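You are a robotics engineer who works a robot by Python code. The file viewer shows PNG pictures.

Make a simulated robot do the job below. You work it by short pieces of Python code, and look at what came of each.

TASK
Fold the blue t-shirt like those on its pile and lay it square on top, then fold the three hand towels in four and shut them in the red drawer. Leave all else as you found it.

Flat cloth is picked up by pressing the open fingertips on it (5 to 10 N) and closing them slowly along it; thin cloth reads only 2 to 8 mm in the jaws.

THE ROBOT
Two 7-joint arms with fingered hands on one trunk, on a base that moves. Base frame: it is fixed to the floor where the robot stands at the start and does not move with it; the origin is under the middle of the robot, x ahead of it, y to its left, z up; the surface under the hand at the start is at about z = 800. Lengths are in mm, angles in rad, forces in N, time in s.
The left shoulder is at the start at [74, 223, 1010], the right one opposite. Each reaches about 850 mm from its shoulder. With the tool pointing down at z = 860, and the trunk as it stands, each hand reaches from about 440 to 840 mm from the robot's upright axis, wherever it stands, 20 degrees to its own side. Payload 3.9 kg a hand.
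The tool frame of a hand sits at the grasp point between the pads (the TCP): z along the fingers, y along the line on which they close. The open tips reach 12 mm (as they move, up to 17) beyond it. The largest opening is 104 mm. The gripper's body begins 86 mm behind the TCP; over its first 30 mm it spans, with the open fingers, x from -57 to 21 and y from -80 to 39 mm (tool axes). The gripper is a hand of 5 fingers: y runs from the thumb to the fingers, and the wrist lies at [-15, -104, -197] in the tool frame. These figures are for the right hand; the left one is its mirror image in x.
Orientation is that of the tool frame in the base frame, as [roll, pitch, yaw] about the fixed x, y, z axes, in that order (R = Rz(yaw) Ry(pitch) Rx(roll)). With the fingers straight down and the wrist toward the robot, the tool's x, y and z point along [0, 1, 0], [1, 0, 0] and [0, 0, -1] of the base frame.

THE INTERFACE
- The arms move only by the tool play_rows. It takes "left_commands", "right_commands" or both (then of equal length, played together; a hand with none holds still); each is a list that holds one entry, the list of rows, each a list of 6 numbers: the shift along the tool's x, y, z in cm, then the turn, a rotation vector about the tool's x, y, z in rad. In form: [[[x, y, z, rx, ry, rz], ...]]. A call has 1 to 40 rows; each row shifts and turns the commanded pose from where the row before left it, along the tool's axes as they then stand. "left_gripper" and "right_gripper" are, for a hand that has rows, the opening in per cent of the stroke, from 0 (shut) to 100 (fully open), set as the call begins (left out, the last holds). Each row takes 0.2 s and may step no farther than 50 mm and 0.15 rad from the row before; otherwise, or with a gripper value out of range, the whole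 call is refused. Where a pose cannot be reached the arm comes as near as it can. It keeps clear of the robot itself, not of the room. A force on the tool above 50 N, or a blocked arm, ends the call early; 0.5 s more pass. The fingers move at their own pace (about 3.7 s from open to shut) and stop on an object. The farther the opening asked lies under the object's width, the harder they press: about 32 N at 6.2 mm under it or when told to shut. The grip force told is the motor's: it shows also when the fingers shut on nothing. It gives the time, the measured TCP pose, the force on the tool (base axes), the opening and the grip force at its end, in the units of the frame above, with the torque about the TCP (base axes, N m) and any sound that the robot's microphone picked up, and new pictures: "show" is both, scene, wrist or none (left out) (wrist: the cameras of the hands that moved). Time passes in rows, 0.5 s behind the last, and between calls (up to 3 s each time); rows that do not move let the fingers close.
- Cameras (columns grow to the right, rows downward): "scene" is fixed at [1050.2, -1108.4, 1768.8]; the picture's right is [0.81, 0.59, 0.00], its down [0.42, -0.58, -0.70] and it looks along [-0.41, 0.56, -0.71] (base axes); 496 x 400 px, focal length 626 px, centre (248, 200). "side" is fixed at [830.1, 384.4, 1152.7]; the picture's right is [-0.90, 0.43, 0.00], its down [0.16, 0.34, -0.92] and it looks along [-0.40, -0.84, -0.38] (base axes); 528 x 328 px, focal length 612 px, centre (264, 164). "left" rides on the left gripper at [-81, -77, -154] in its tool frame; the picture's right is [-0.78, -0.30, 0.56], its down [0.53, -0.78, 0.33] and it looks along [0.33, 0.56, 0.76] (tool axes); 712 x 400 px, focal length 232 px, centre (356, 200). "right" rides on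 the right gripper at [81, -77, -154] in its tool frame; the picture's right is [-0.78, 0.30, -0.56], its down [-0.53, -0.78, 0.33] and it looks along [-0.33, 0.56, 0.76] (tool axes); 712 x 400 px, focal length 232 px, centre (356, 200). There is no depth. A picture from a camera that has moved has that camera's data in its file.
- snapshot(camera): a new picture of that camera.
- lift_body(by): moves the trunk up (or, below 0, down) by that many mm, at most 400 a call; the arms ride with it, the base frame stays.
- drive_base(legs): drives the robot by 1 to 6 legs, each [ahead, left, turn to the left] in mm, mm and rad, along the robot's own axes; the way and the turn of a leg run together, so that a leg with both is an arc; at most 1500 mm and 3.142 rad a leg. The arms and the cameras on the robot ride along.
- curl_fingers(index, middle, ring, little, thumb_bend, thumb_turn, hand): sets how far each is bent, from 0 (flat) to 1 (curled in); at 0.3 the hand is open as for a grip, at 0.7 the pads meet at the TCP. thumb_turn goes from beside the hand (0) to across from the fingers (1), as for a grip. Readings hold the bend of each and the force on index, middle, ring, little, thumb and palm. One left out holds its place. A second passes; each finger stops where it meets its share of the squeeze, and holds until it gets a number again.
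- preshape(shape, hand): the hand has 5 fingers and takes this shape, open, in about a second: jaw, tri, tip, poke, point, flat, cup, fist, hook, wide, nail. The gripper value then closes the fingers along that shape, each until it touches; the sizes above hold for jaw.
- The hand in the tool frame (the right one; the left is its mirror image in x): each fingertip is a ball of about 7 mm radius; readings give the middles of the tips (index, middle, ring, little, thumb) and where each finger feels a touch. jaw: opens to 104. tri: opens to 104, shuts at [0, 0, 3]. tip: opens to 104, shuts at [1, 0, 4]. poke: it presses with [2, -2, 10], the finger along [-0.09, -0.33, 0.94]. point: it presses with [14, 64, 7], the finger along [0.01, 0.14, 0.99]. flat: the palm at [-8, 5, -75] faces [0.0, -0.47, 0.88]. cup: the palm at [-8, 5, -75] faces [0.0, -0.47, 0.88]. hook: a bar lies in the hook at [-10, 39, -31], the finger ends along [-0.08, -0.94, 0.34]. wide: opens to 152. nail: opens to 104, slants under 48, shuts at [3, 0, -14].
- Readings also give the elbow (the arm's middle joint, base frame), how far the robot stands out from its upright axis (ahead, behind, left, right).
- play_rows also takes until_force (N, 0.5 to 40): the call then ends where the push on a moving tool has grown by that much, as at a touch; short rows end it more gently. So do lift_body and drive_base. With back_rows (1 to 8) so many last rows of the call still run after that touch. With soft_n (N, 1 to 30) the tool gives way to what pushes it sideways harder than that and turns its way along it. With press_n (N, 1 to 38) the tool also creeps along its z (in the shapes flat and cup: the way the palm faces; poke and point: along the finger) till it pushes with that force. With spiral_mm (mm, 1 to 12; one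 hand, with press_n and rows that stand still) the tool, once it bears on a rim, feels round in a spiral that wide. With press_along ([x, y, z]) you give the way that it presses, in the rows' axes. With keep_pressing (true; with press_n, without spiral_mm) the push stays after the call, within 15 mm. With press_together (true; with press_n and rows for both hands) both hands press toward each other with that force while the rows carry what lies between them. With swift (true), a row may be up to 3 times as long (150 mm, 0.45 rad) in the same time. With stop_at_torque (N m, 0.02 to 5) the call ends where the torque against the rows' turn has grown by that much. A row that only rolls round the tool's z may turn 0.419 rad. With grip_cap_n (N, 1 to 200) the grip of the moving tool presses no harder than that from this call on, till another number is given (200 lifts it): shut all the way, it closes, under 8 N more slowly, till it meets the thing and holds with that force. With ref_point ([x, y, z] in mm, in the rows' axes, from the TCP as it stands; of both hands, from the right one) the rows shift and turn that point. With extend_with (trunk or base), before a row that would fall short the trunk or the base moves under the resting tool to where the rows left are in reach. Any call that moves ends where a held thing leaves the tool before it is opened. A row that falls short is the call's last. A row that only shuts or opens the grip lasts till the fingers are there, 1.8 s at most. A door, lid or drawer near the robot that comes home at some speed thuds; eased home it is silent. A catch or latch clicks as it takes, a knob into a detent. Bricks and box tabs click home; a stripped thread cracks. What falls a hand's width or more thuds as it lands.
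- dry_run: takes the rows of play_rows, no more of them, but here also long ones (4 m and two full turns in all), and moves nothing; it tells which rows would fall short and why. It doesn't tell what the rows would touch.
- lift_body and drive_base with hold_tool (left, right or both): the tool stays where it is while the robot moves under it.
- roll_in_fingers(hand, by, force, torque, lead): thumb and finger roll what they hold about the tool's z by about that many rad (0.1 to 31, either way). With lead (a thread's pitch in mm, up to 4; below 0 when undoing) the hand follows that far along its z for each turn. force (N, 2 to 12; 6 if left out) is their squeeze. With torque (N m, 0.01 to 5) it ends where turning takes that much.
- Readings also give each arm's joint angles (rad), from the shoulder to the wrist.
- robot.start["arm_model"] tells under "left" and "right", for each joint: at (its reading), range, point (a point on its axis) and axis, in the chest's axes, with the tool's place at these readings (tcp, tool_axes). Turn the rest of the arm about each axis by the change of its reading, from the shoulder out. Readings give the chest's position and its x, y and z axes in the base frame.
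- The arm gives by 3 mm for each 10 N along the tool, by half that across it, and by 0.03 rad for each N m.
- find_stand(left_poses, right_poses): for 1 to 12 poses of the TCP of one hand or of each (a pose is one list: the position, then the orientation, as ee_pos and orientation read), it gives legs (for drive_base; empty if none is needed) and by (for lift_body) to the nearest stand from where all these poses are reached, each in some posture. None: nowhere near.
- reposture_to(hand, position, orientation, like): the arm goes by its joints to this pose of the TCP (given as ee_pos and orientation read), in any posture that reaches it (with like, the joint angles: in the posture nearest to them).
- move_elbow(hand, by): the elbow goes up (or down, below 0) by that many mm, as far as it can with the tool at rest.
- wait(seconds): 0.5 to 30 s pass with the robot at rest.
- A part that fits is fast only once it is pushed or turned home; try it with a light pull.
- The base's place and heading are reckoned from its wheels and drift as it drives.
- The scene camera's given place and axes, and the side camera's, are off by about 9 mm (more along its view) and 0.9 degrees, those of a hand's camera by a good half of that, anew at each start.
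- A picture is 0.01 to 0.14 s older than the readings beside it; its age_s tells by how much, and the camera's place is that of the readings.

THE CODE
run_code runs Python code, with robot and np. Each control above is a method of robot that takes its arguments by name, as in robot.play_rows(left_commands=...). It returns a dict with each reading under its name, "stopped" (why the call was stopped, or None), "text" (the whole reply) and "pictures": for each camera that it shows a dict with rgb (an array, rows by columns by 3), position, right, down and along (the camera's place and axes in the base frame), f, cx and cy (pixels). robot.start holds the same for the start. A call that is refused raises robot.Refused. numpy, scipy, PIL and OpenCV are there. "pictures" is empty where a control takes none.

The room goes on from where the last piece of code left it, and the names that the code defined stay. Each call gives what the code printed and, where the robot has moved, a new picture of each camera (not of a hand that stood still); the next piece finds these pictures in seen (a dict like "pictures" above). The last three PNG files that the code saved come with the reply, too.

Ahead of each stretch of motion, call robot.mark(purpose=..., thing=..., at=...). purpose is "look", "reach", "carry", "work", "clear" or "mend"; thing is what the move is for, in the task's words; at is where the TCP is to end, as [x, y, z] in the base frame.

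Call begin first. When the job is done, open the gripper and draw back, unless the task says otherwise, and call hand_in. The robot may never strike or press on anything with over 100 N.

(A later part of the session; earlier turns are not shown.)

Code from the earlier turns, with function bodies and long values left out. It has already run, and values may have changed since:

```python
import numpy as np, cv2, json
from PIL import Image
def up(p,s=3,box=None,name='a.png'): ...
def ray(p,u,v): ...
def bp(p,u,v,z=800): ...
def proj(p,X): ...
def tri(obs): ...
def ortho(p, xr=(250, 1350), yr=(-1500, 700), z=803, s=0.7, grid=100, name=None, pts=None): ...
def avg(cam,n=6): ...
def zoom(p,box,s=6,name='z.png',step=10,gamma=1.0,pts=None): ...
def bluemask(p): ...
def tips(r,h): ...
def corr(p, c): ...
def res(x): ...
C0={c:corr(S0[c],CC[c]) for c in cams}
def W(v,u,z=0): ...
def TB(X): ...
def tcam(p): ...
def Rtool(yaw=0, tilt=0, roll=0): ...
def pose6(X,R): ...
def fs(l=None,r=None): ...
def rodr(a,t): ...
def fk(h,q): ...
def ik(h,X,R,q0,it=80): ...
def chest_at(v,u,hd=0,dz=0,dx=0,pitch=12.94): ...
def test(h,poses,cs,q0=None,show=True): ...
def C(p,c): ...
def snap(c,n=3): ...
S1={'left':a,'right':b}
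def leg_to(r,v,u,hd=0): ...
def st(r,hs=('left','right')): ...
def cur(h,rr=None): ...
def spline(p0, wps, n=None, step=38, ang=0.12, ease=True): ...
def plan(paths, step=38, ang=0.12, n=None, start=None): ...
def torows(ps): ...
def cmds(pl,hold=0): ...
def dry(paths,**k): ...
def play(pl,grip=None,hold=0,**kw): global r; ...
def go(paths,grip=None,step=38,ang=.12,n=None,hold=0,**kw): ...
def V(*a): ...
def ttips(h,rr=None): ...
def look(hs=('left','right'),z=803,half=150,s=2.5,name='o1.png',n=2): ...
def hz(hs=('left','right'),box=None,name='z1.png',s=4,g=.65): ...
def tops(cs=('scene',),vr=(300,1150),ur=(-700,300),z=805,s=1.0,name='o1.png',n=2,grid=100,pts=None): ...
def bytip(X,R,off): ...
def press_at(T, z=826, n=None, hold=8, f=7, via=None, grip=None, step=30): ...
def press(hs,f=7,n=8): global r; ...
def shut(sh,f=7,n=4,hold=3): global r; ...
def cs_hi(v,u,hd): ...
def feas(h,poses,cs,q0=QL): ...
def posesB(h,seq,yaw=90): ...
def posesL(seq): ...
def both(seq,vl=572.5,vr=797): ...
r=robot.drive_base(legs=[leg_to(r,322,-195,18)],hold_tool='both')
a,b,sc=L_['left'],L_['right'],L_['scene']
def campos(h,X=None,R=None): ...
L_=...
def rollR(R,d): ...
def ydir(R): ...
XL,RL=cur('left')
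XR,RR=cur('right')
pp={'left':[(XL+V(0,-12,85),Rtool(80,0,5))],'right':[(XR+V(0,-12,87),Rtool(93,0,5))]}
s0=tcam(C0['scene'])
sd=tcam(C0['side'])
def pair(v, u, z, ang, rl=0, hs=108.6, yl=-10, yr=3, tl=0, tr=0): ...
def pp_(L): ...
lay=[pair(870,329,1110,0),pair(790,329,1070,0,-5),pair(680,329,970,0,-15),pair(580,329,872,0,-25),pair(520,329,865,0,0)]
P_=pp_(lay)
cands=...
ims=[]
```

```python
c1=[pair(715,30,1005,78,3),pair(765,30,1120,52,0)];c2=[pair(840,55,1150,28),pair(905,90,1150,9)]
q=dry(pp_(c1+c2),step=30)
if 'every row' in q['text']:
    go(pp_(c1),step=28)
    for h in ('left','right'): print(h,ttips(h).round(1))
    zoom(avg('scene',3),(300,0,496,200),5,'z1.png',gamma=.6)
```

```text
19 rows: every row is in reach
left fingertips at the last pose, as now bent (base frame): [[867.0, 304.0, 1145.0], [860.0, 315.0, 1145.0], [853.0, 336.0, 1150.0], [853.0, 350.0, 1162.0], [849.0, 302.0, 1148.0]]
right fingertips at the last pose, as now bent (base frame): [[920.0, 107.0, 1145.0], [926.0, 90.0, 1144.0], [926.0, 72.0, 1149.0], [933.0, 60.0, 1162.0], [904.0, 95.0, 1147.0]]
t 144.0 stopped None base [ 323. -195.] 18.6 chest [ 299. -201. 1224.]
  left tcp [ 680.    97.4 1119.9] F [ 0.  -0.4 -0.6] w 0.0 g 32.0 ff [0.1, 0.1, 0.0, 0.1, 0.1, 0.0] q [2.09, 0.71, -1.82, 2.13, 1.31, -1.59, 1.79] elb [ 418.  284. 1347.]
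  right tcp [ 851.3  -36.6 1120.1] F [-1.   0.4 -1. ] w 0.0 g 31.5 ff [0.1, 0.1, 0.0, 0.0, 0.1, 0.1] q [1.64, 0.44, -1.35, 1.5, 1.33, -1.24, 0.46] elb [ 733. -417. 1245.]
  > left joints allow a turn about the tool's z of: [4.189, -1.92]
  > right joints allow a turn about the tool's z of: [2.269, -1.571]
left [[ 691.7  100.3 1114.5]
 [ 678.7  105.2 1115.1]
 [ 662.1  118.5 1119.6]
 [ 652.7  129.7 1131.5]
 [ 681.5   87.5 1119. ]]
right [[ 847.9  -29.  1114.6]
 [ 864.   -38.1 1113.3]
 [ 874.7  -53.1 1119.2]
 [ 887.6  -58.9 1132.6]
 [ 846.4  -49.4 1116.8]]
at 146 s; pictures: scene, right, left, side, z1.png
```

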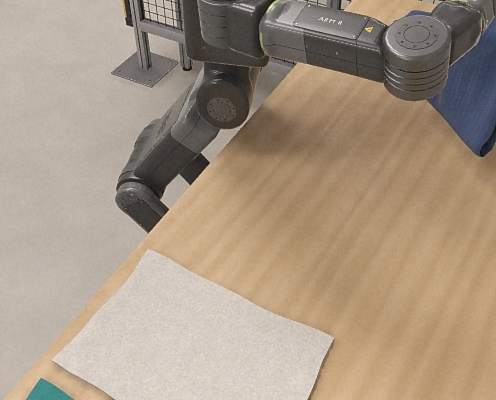

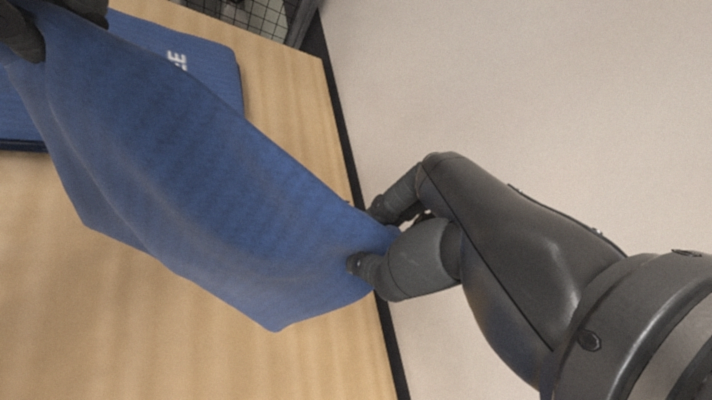

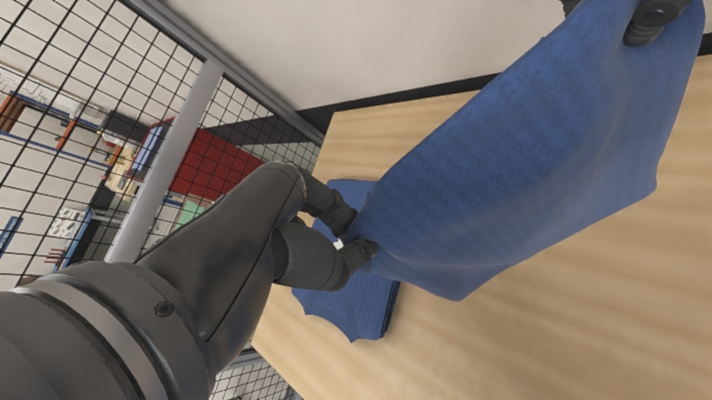

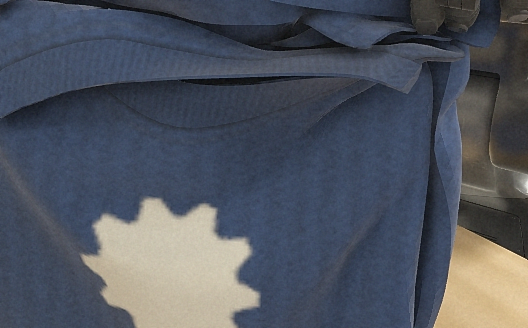

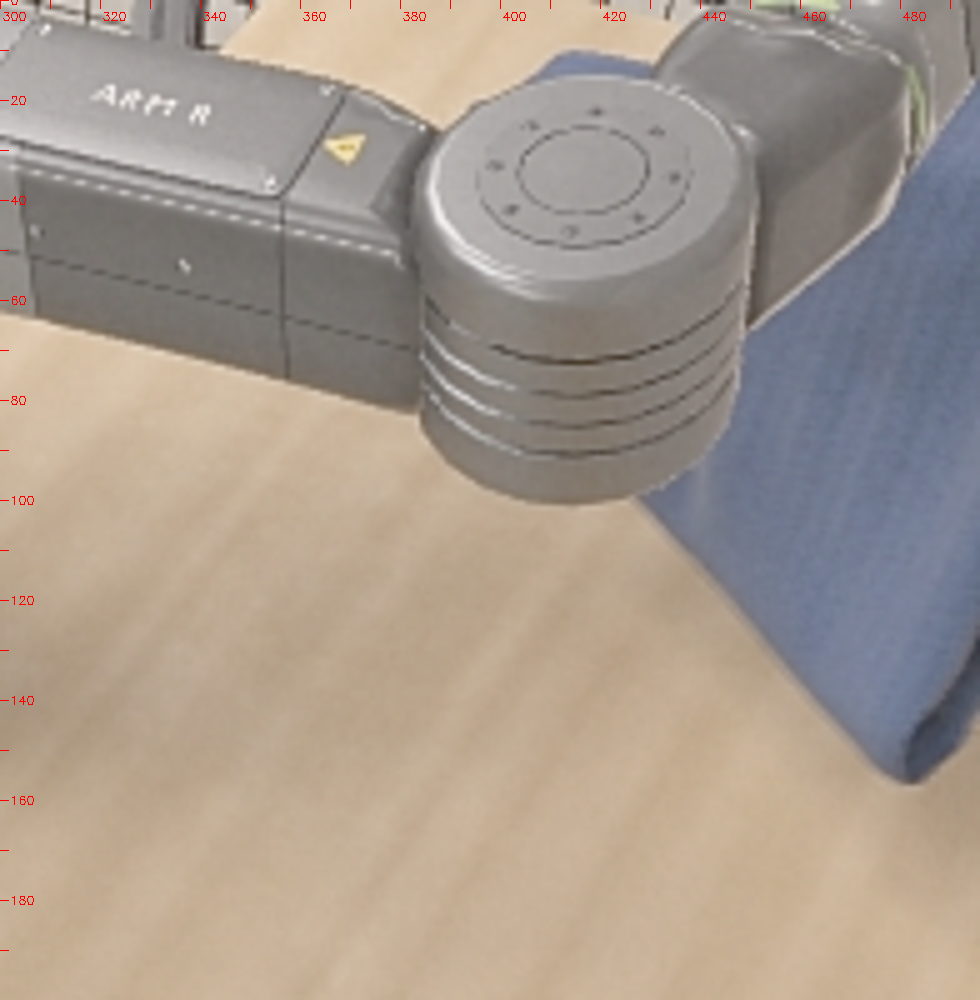

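```python
a,b=snap('left',1),snap('right',1)
print(tri([(a,458,301),(b,83,224)]),tri([(a,656,187),(b,276,332)]))
go(pp_(c2),step=26)
print(leg_to(r,230,130,10))
r=robot.drive_base(legs=[leg_to(r,230,130,10)]);st(r)
a,b=snap('left',2),snap('right',2)
Image.fromarray((255*(np.hstack([ortho(p,(400,950),(100,620),840,1.4,50) for p in (a,b)])/255.)**.7).astype('uint8')).save('o1.png')
```

```text
(array([644.89262871,  58.38828901, 891.43036202]), [array([1.2, 1.1]), array([ 1.2, -1.7])]) (array([ 847.74993554, -120.79884812,  875.29591662]), [array([3.2, 0.9]), array([ 0.5, -2. ])])
t 151.1 stopped None base [ 323. -195.] 18.6 chest [ 300. -200. 1224.]
  left tcp [ 887.6  197.8 1149.5] F [ 0.  -0.6 -0.5] w 0.0 g 31.8 ff [0.0, 0.0, 0.1, 0.0, 0.0, 0.0] q [1.85, 0.53, -1.66, 1.05, 1.63, -1.09, 0.2] elb [ 483.  252. 1300.]
  right tcp [ 921.   -16.9 1149.7] F [-0.8  0.2 -0.9] w 0.0 g 31.9 ff [0.0, 0.1, 0.0, 0.2, 0.0, 0.0] q [1.75, 0.18, -1.44, 1.14, 1.09, -1.47, 1.06] elb [ 723. -335. 1282.]
  > left joints allow a turn about the tool's z of: [0.698, -1.571]
  > right joints allow a turn about the tool's z of: [0.873, -1.571]
[-10.029321606371548, 338.04038691443697, -0.15080336865697536]
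t 154.5 stopped None base [230. 137.] 10.2 chest [ 203.  136. 1224.]
  left tcp [ 843.5  441.9 1149.4] F [-0.2 -0.7 -0.5] w 0.0 g 32.3 ff [0.1, 0.0, 0.0, 0.0, 0.1, 0.0] q [1.85, 0.53, -1.66, 1.05, 1.63, -1.09, 0.2] elb [ 453.  556. 1300.]
  right tcp [ 844.6  224.4 1149.8] F [-0.3  0.6 -1.1] w 0.0 g 32.0 ff [0.1, 0.0, 0.0, 0.0, 0.0, 0.0] q [1.75, 0.18, -1.44, 1.14, 1.09, -1.47, 1.06] elb [ 601.  -62. 1282.]
at 155 s; pictures: scene, right, left, side, o1.png
```

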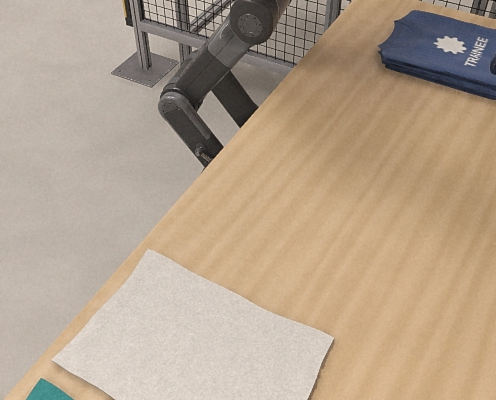

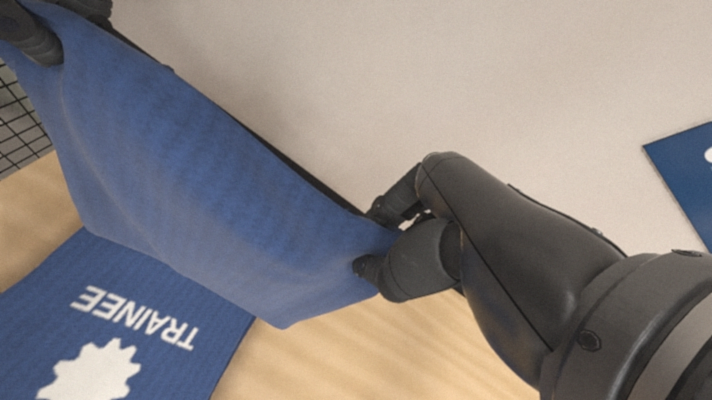

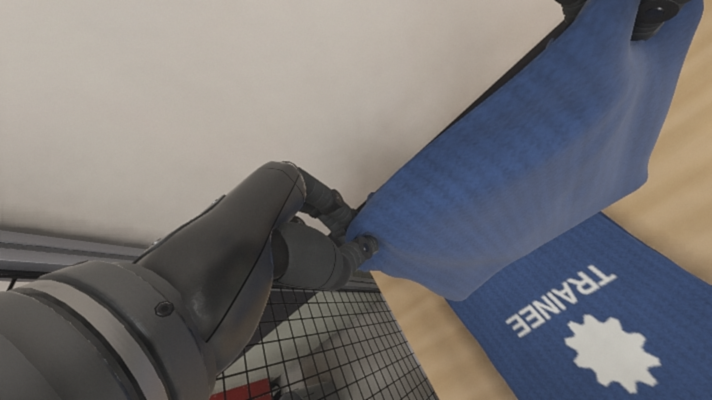

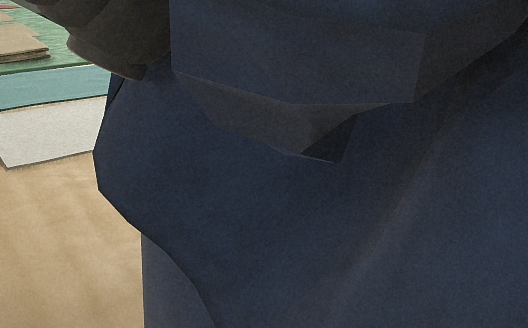

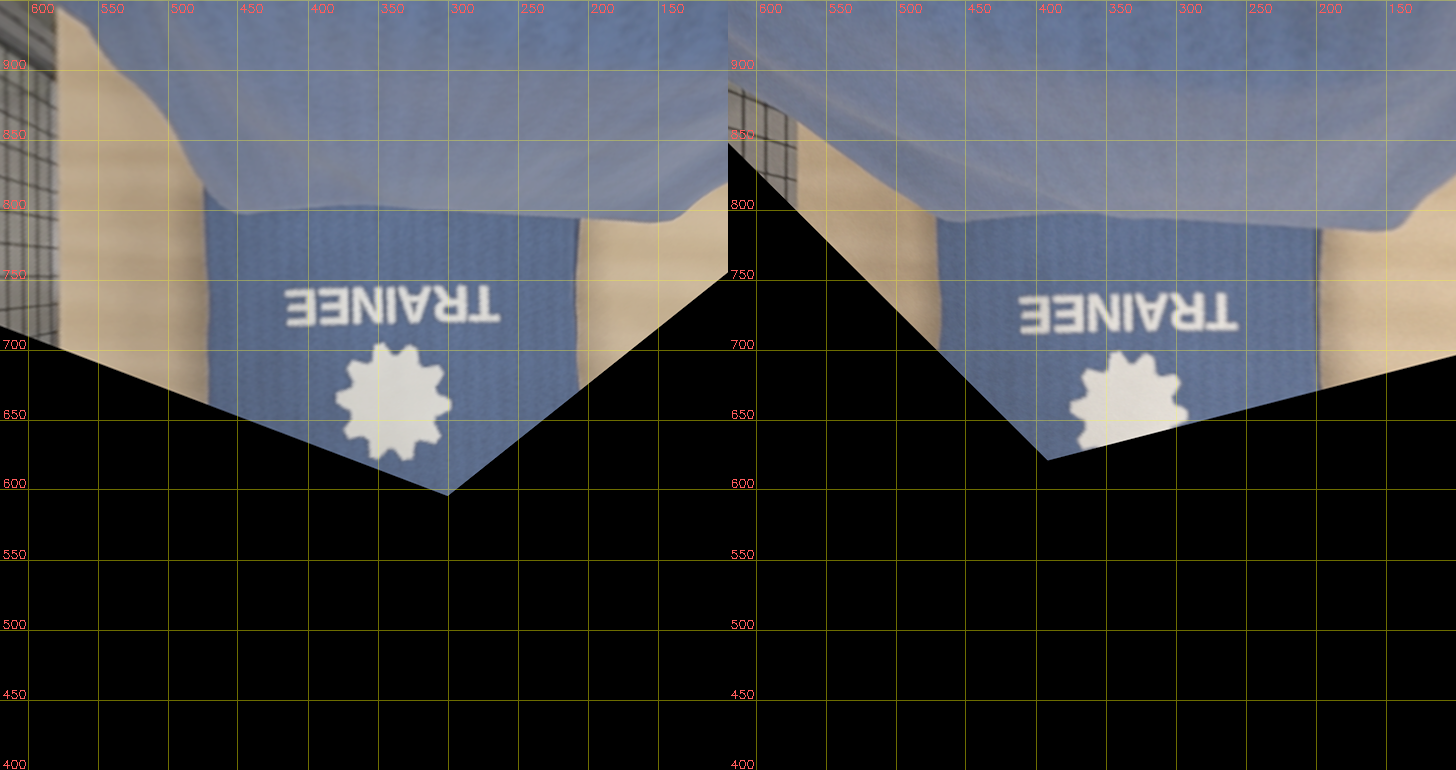

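```python
print(tri([(a,457,301),(b,84,226)]),tri([(a,647,180),(b,283,329)]))
l1=[pair(880,340,1115,0,-15),pair(868,340,1075,0,-20),pair(790,340,1055,0,-22),pair(695,340,985,0,-24),pair(630,340,915,0,-25)]
l2=[pair(588,340,878,0,-25)]
q=dry(pp_(l1+l2),step=24)
if 'every row' in q['text']:
    go(pp_(l1),step=22)
    a,b=snap('left',2),snap('right',2)
    Image.fromarray((255*(np.hstack([ortho(p,(400,950),(100,620),855,1.4,50) for p in (a,b)])/255.)**.7).astype('uint8')).save('o1.png')
```

```text
(array([792.08334661, 445.83098145, 909.69371054]), [array([1.2, 1.1]), array([ 1.2, -1.6])]) (array([787.50313144, 157.9073105 , 881.7500224 ]), [array([2.7, 0.9]), array([ 0.4, -1.7])])
21 rows: every row is in reach
left fingertips at the last pose, as now bent (base frame): [[539.0, 511.0, 878.0], [532.0, 524.0, 875.0], [529.0, 545.0, 878.0], [526.0, 560.0, 889.0], [523.0, 508.0, 874.0]]
right fingertips at the last pose, as now bent (base frame): [[557.0, 309.0, 875.0], [566.0, 293.0, 875.0], [561.0, 275.0, 877.0], [559.0, 260.0, 890.0], [545.0, 292.0, 871.0]]
t 159.8 stopped None base [230. 137.] 10.2 chest [ 201.  136. 1224.]
  left tcp [629.9 447.6 914.7] F [ 7.1  1.1 -0.1] w 0.0 g 31.9 ff [0.0, 0.0, 0.0, 0.0, 0.1, 0.0] q [1.0, 1.26, -1.55, 2.15, -0.07, -0.58, 1.43] elb [ 245.  679. 1159.]
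  right tcp [629.6 230.1 914.6] F [ 0.   1.  -0.7] w 0.0 g 32.0 ff [0.1, 0.0, 0.1, 0.1, 0.1, 0.0] q [1.3, 0.15, -1.93, 2.0, 0.2, -1.88, 2.03] elb [ 591.  -54. 1128.]
  > left joints allow a turn about the tool's z of: [5.236, -2.094]
  > right joints allow a turn about the tool's z of: [0.175, -1.92]
at 161 s; pictures: scene, right, left, side, o1.png
```

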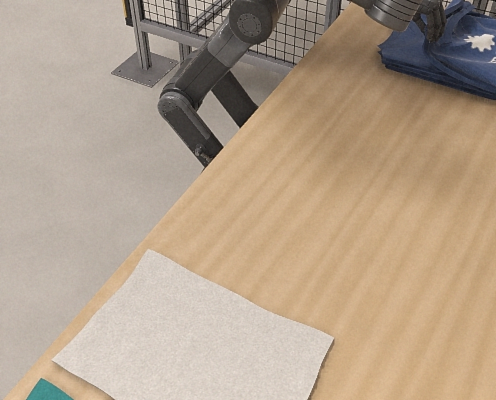

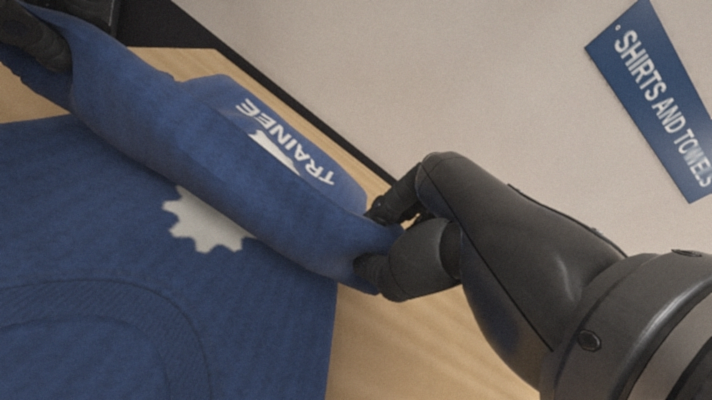

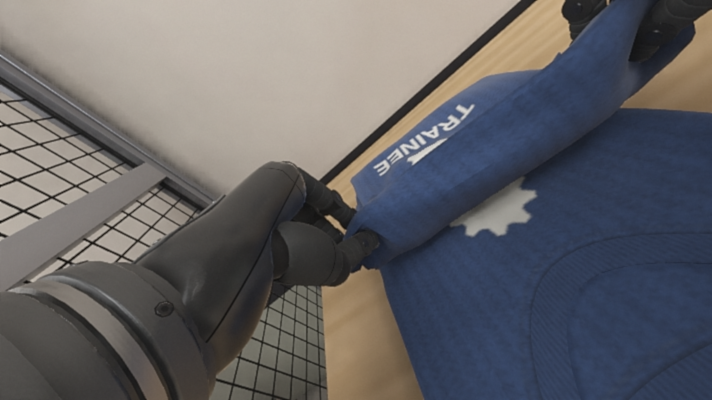

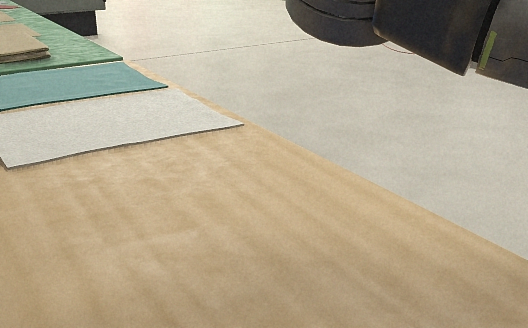

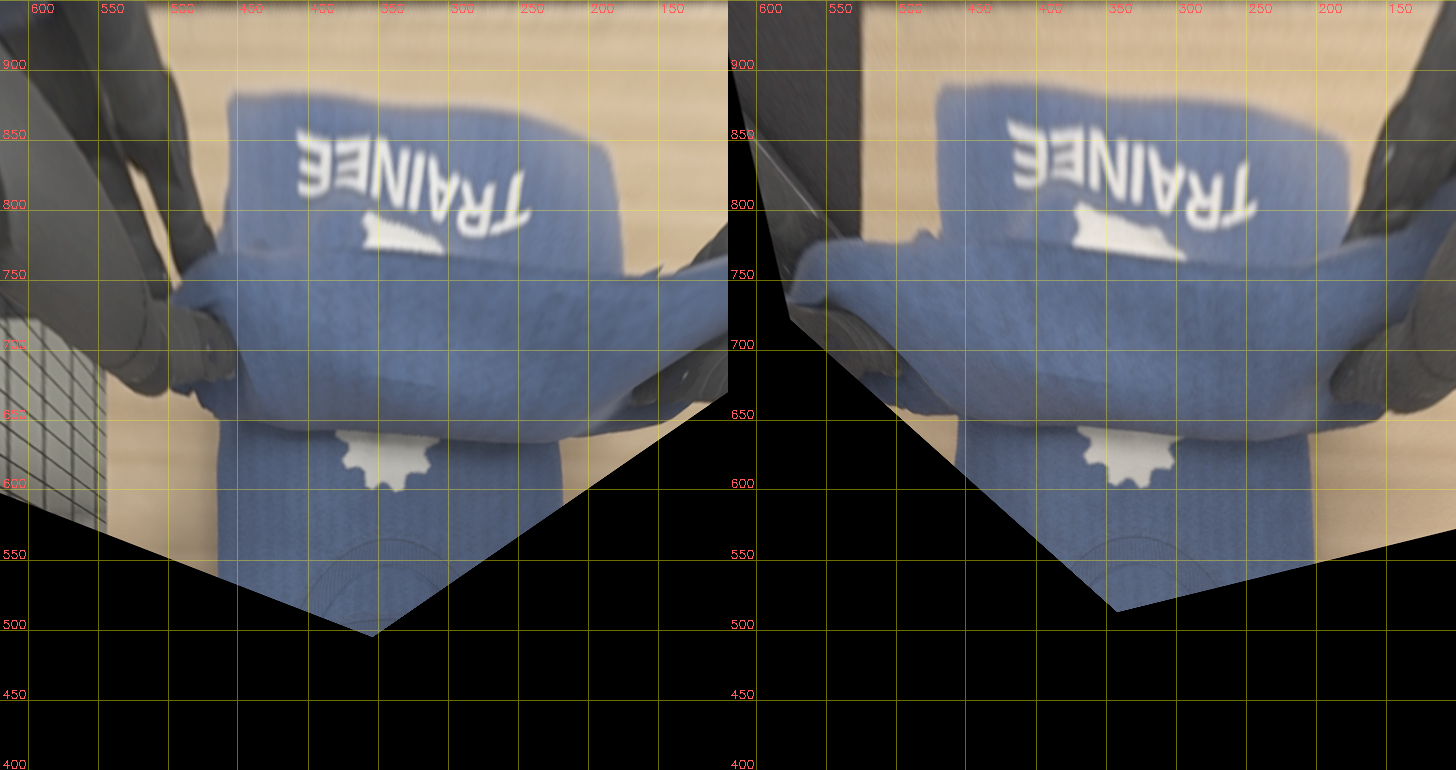

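```python
q=robot.snapshot(camera='scene');print(q['text'][:600])
print(r['left_moment'],r['right_moment'],r['left_force'])
r=robot.wait(seconds=0.5);st(r);print(r['left_moment'])
ch=np.array(r['chest position']);Rc=np.array(r['chest axes']).T
for h in ('left','right'):
    x,R_,pts,ax=fk(h,r[h+'_joint angles']);print(h,TB(pts@Rc.T+ch).round(),campos(h).round())
zoom(avg('scene',3),(330,0,496,120),8,'z1.png',gamma=.6)
```

```text
taken
[0.11, 0.09, 0.03] [0.02, -0.1, -0.1] [6.9, 2.0, -0.1]
t 161.1 stopped None base [230. 137.] 10.2 chest [ 201.  136. 1224.]
  left tcp [629.5 448.1 915.3] F [ 0.4 -1.3 -0.1] w 0.0 g 32.3 ff [0.0, 0.0, 0.1, 0.0, 0.0, 0.0] q [1.0, 1.26, -1.55, 2.15, -0.06, -0.57, 1.43] elb [ 244.  679. 1160.]
  right tcp [629.4 230.8 915.5] F [ 0.2  0.7 -0.8] w 0.0 g 32.3 ff [0.0, 0.0, 0.0, 0.1, 0.0, 0.1] q [1.31, 0.15, -1.92, 2.0, 0.2, -1.88, 2.03] elb [ 591.  -53. 1128.]
[0.08, 0.06, 0.04]
left [[ 212.  295. 1224.]
 [ 200.  363. 1223.]
 [ 208.  460. 1207.]
 [ 244.  682. 1158.]
 [ 319.  632. 1118.]
 [ 456.  495. 1051.]
 [ 504.  486. 1025.]] [ 483.  392. 1023.]
right [[ 266.   -7. 1224.]
 [ 278.  -76. 1225.]
 [ 373.  -74. 1198.]
 [ 591.  -50. 1129.]
 [ 558.   38. 1099.]
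 [ 452.  208. 1052.]
 [ 500.  210. 1026.]] [ 491.  305. 1023.]
at 161 s; pictures: scene, side, z1.png
```

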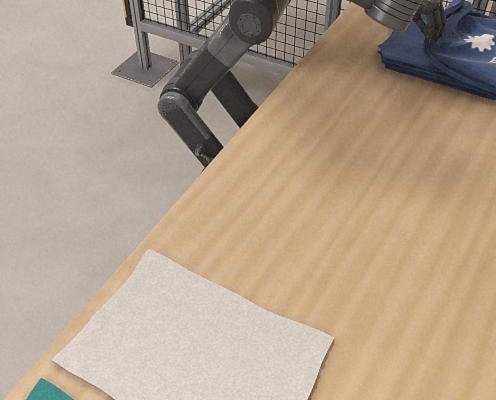

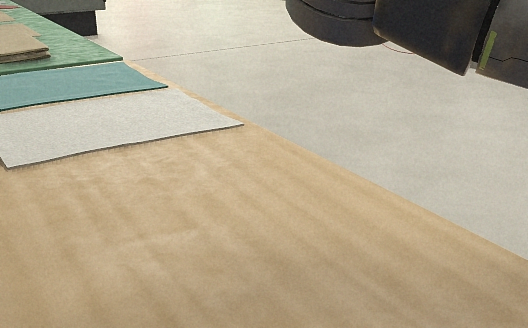

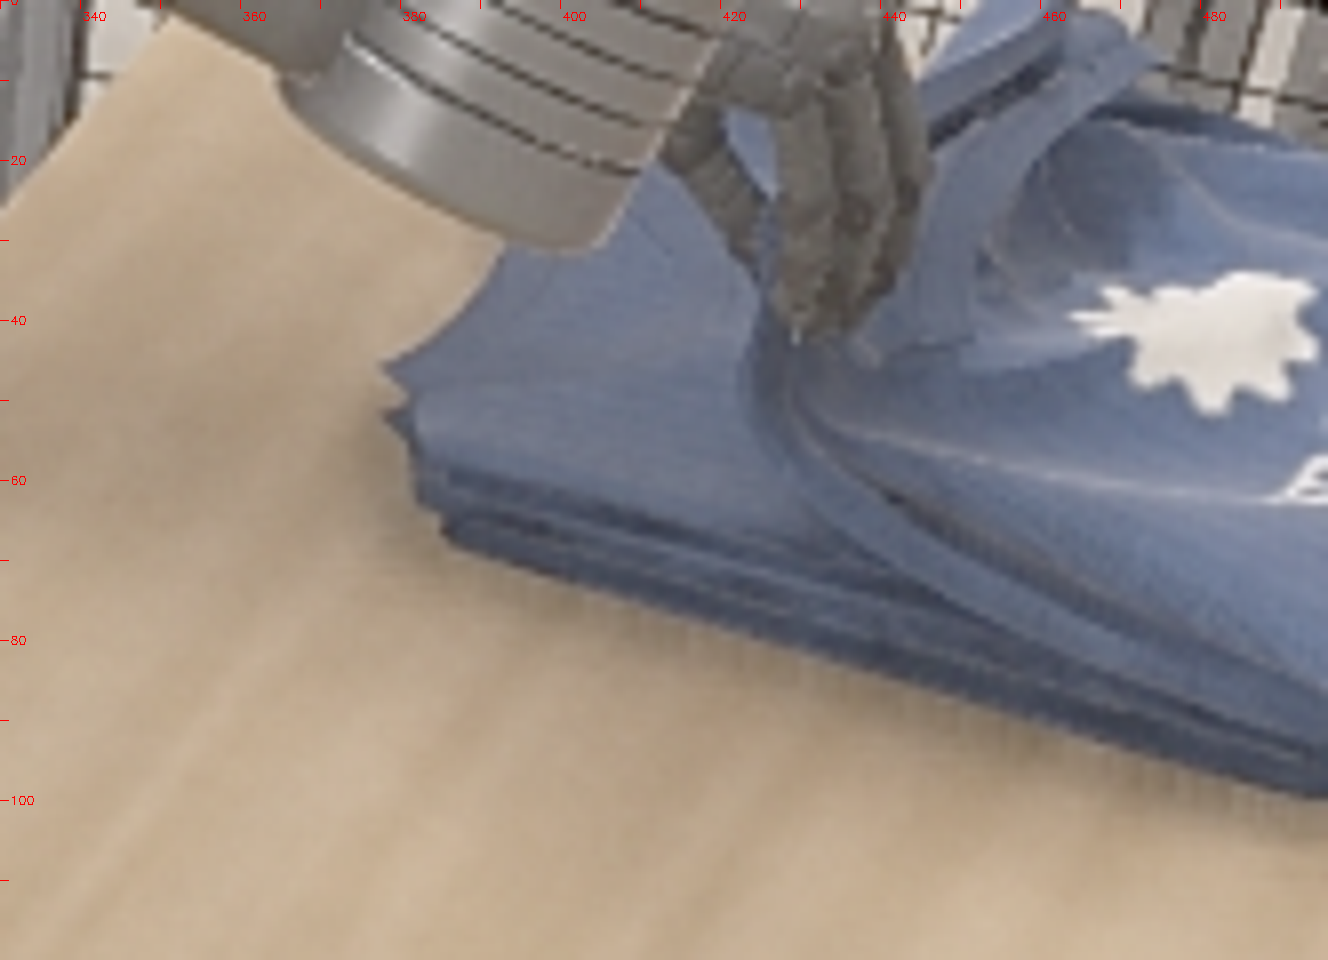

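```python
l2=[pair(608,343,896,1,-25),pair(588,343,880,1.5,-24)]
go(pp_(l2),step=14)
a,b=snap('left',2),snap('right',2)
Image.fromarray((255*(np.hstack([ortho(p,(400,950),(100,620),860,1.4,50) for p in (a,b)])/255.)**.7).astype('uint8')).save('o1.png')
zoom(avg('scene',3),(330,0,496,120),8,'z1.png',gamma=.6)
Image.fromarray(np.hstack([zoom(a,(330,20,680,320),2.2,None,gamma=.55),zoom(b,(50,20,400,320),2.2,None,gamma=.55)])).save('z2.png')
```

```text
t 163.1 stopped None base [230. 137.] 10.2 chest [ 200.  136. 1223.]
  left tcp [585.5 450.6 878.9] F [ 0.7 -1.5  0.7] w 0.0 g 31.8 ff [0.0, 0.0, 0.0, 0.1, 0.0, 0.0] q [0.86, 1.31, -1.57, 2.19, -0.34, -0.62, 1.63] elb [ 222.  681. 1155.]
  right tcp [591.3 234.1 879.3] F [ 0.3  0.8 -0.4] w 0.0 g 31.2 ff [0.1, 0.0, 0.0, 0.0, 0.0, 0.0] q [1.22, 0.09, -2.01, 1.99, 0.13, -1.93, 2.09] elb [ 580.  -37. 1100.]
  > left joints allow a turn about the tool's z of: [5.061, -2.094]
  > right joints allow a turn about the tool's z of: [0.175, -2.094]
at 164 s; pictures: scene, right, left, side, o1.png, z1.png, z2.png
```

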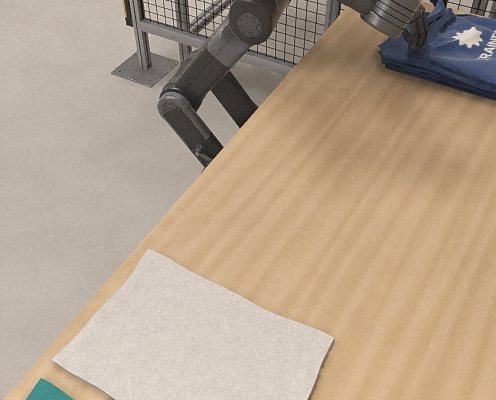

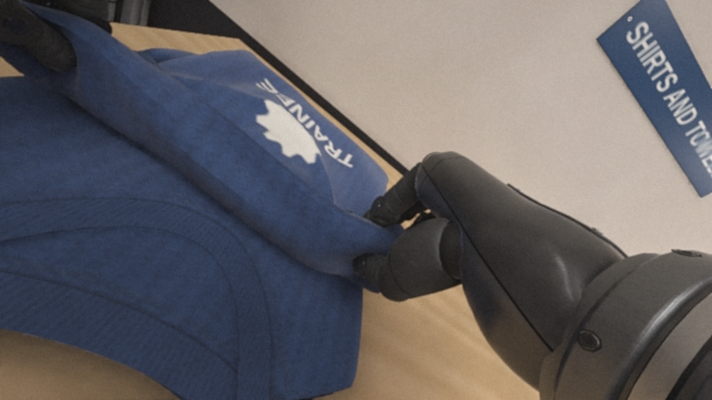

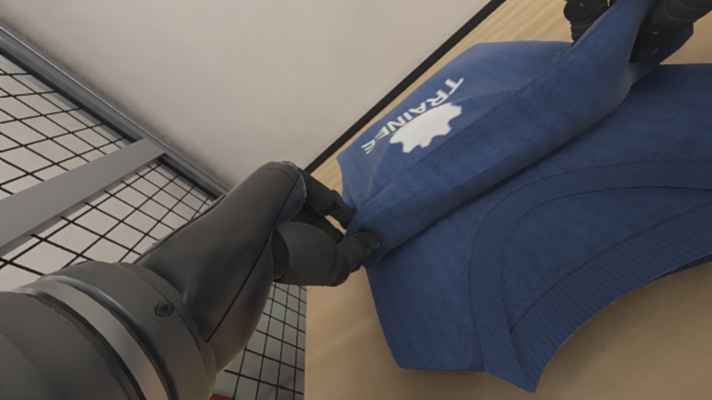

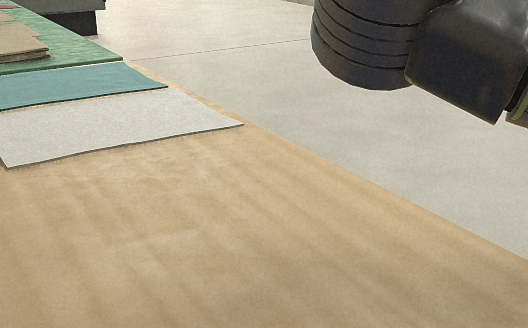

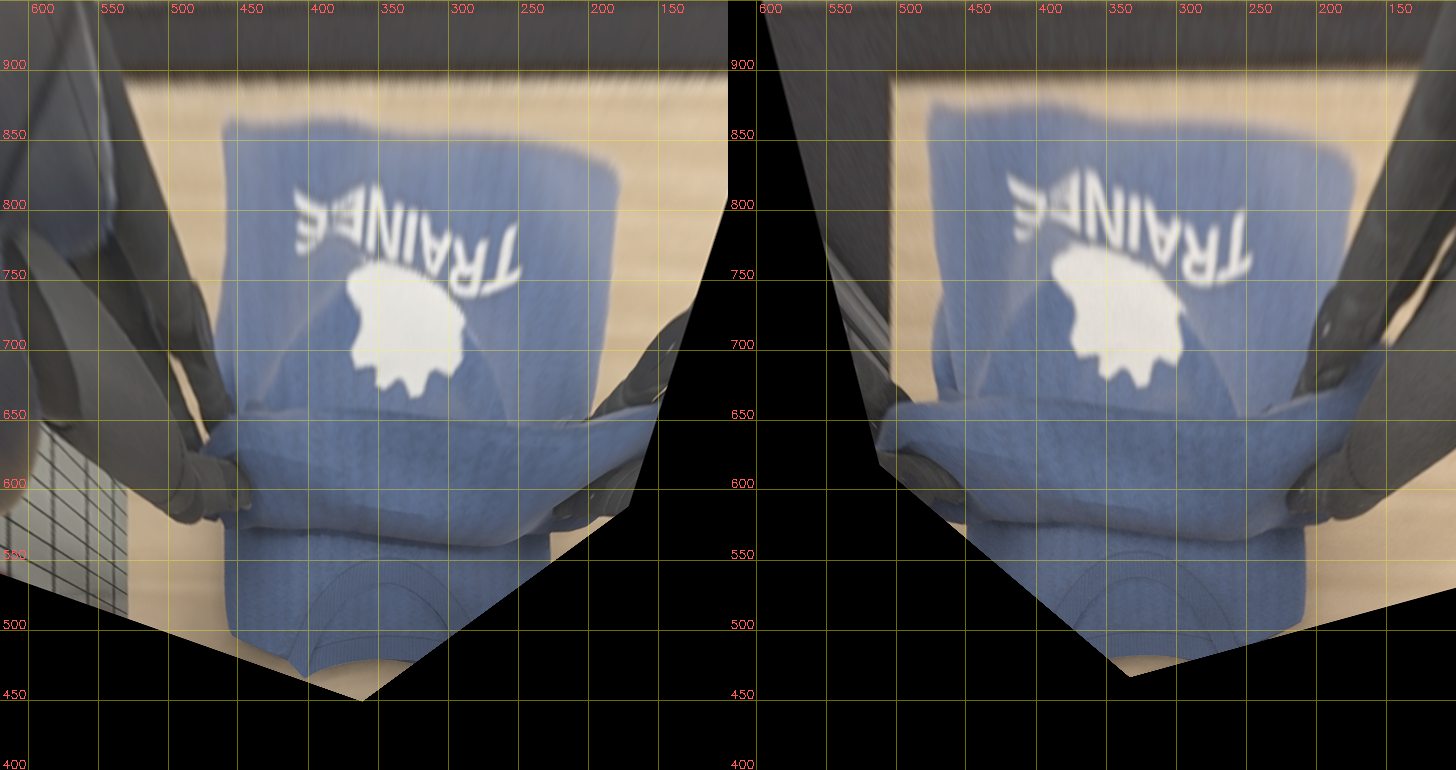

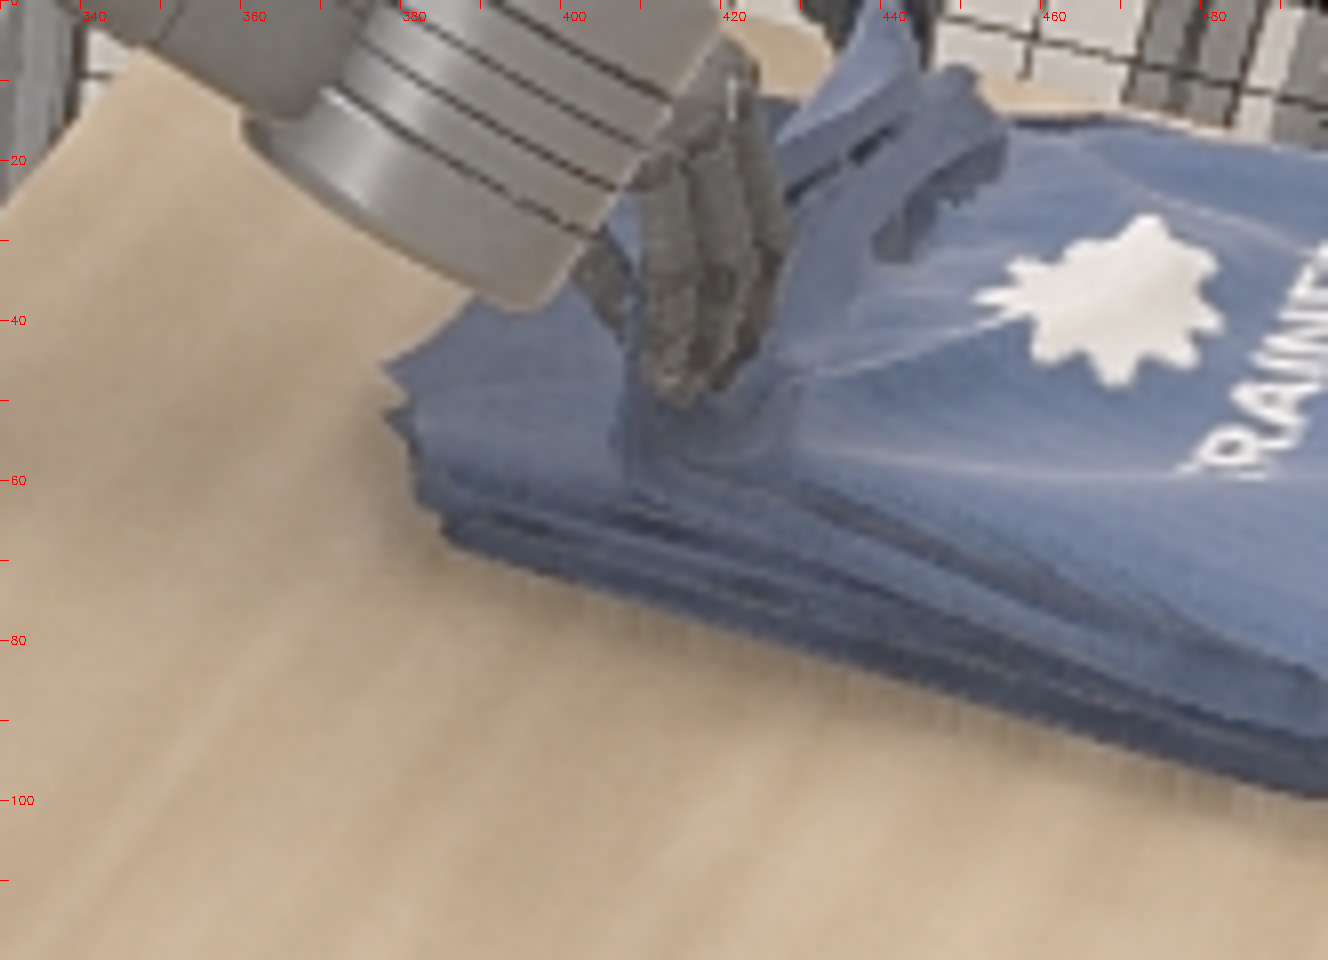

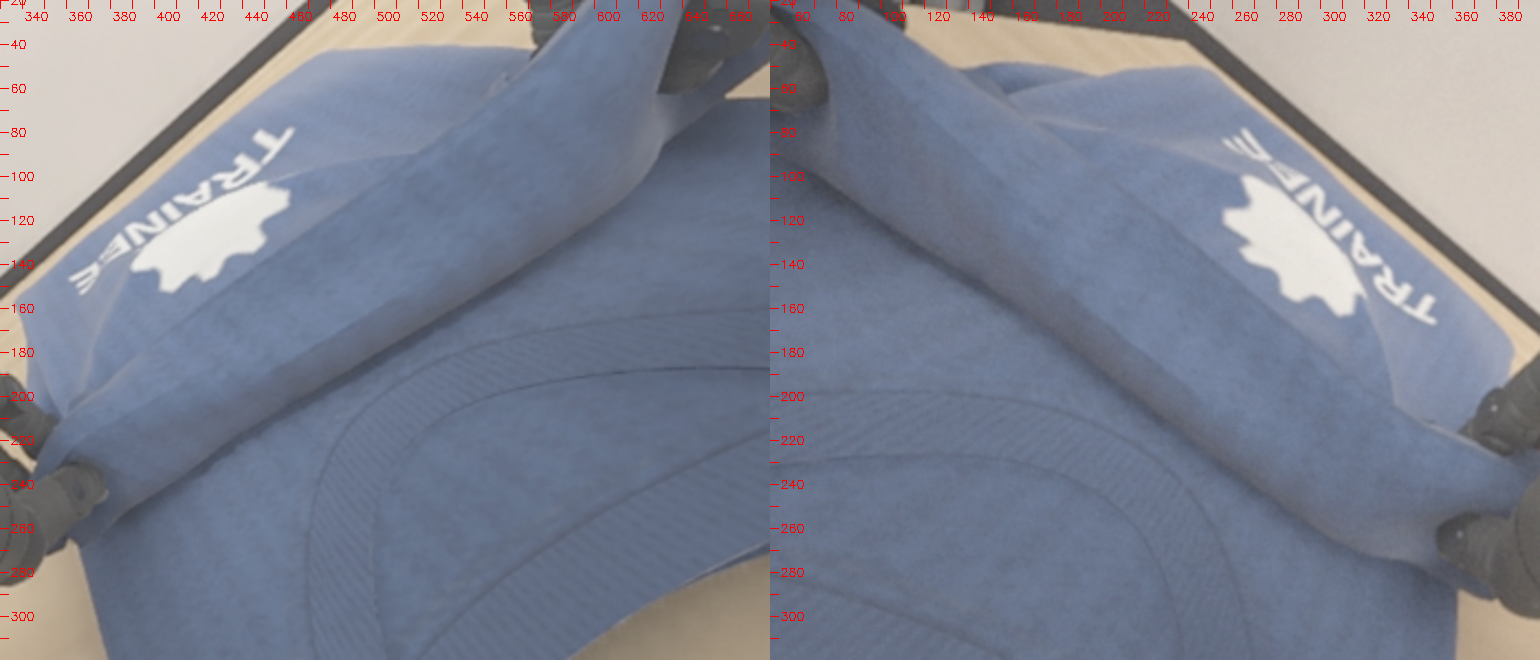

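```python
for nm,l,rr_ in [('T top',(463,78),(353,167)),('T foot',(446,79),(351,154)),('E top',(368,153),(254,88)),('E foot',(362,145),(266,79)),('far left',(337,158),(248,52)),('far right',(478,43),(387,181)),('gear right',(461,108),(320,150)),('gear near',(423,147),(291,157))]:
    X,e=tri([(a,*l),(b,*rr_)]);print(nm,X.round(),e)
print(bp(a,535,392,838).round(),bp(a,402,368,836).round(),bp(b,352,386,836).round())
```

```text
T top [760. 246. 860.] [array([-0.7, -1. ]), array([-0.7,  0.8])]
T foot [779. 258. 867.] [array([-0.5, -0.7]), array([-0.5,  0.6])]
E top [752. 405. 866.] [array([0.4, 0.5]), array([ 0.4, -0.7])]
E foot [776. 405. 875.] [array([-0.4, -0.4]), array([-0.3,  0.5])]
far left [816. 453. 874.] [array([-0.7, -0.9]), array([-0.7,  1.1])]
far right [850. 162. 848.] [array([1. , 1.2]), array([ 0.8, -1.2])]
gear right [665. 301. 883.] [array([-4. , -8.1]), array([-6.4,  6. ])]
gear near [819. 327. 781.] [array([0.3, 0.4]), array([ 0.3, -0.5])]
[471. 404. 838.] [507. 465. 836.] [517. 193. 836.]
at 164 s; pictures: none, as the robot has not moved
```

```python
l3=[pair(567,341,878,-2.5,-22,yl=-6,yr=7)]
q=dry(pp_(l3),n=4)
go(pp_(l3),n=4)
a,b=snap('left',2),snap('right',2)
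Image.fromarray((255*(np.hstack([ortho(p,(400,950),(100,620),867,1.4,50) for p in (a,b)])/255.)**.7).astype('uint8')).save('o1.png')
zoom(avg('scene',3),(330,0,496,120),8,'z1.png',gamma=.6)
```

```text
4 rows: every row is in reach
left fingertips at the last pose, as now bent (base frame): [[525.0, 513.0, 877.0], [509.0, 530.0, 875.0], [512.0, 546.0, 878.0], [509.0, 560.0, 890.0], [509.0, 506.0, 877.0]]
right fingertips at the last pose, as now bent (base frame): [[531.0, 308.0, 875.0], [542.0, 291.0, 874.0], [537.0, 274.0, 878.0], [535.0, 259.0, 890.0], [520.0, 291.0, 872.0]]
t 165.1 stopped None base [230. 137.] 10.2 chest [ 200.  136. 1223.]
  left tcp [572.1 449.9 878.5] F [ 0.7 -1.6  0.7] w 0.0 g 32.1 ff [0.0, 0.1, 0.0, 0.0, 0.1, 0.1] q [0.87, 1.33, -1.59, 2.23, -0.28, -0.65, 1.58] elb [ 217.  681. 1160.]
  right tcp [562.7 231.9 878.3] F [ 0.6  1.2 -0.1] w 0.0 g 31.8 ff [0.0, 0.1, 0.0, 0.0, 0.0, 0.1] q [1.18, 0.08, -1.99, 2.04, 0.14, -1.99, 2.1] elb [ 574.  -34. 1088.]
  > left joints allow a turn about the tool's z of: [0.873, -2.094]
  > right joints allow a turn about the tool's z of: [0.0, -2.094]
at 165 s; pictures: scene, right, left, side, o1.png, z1.png
```

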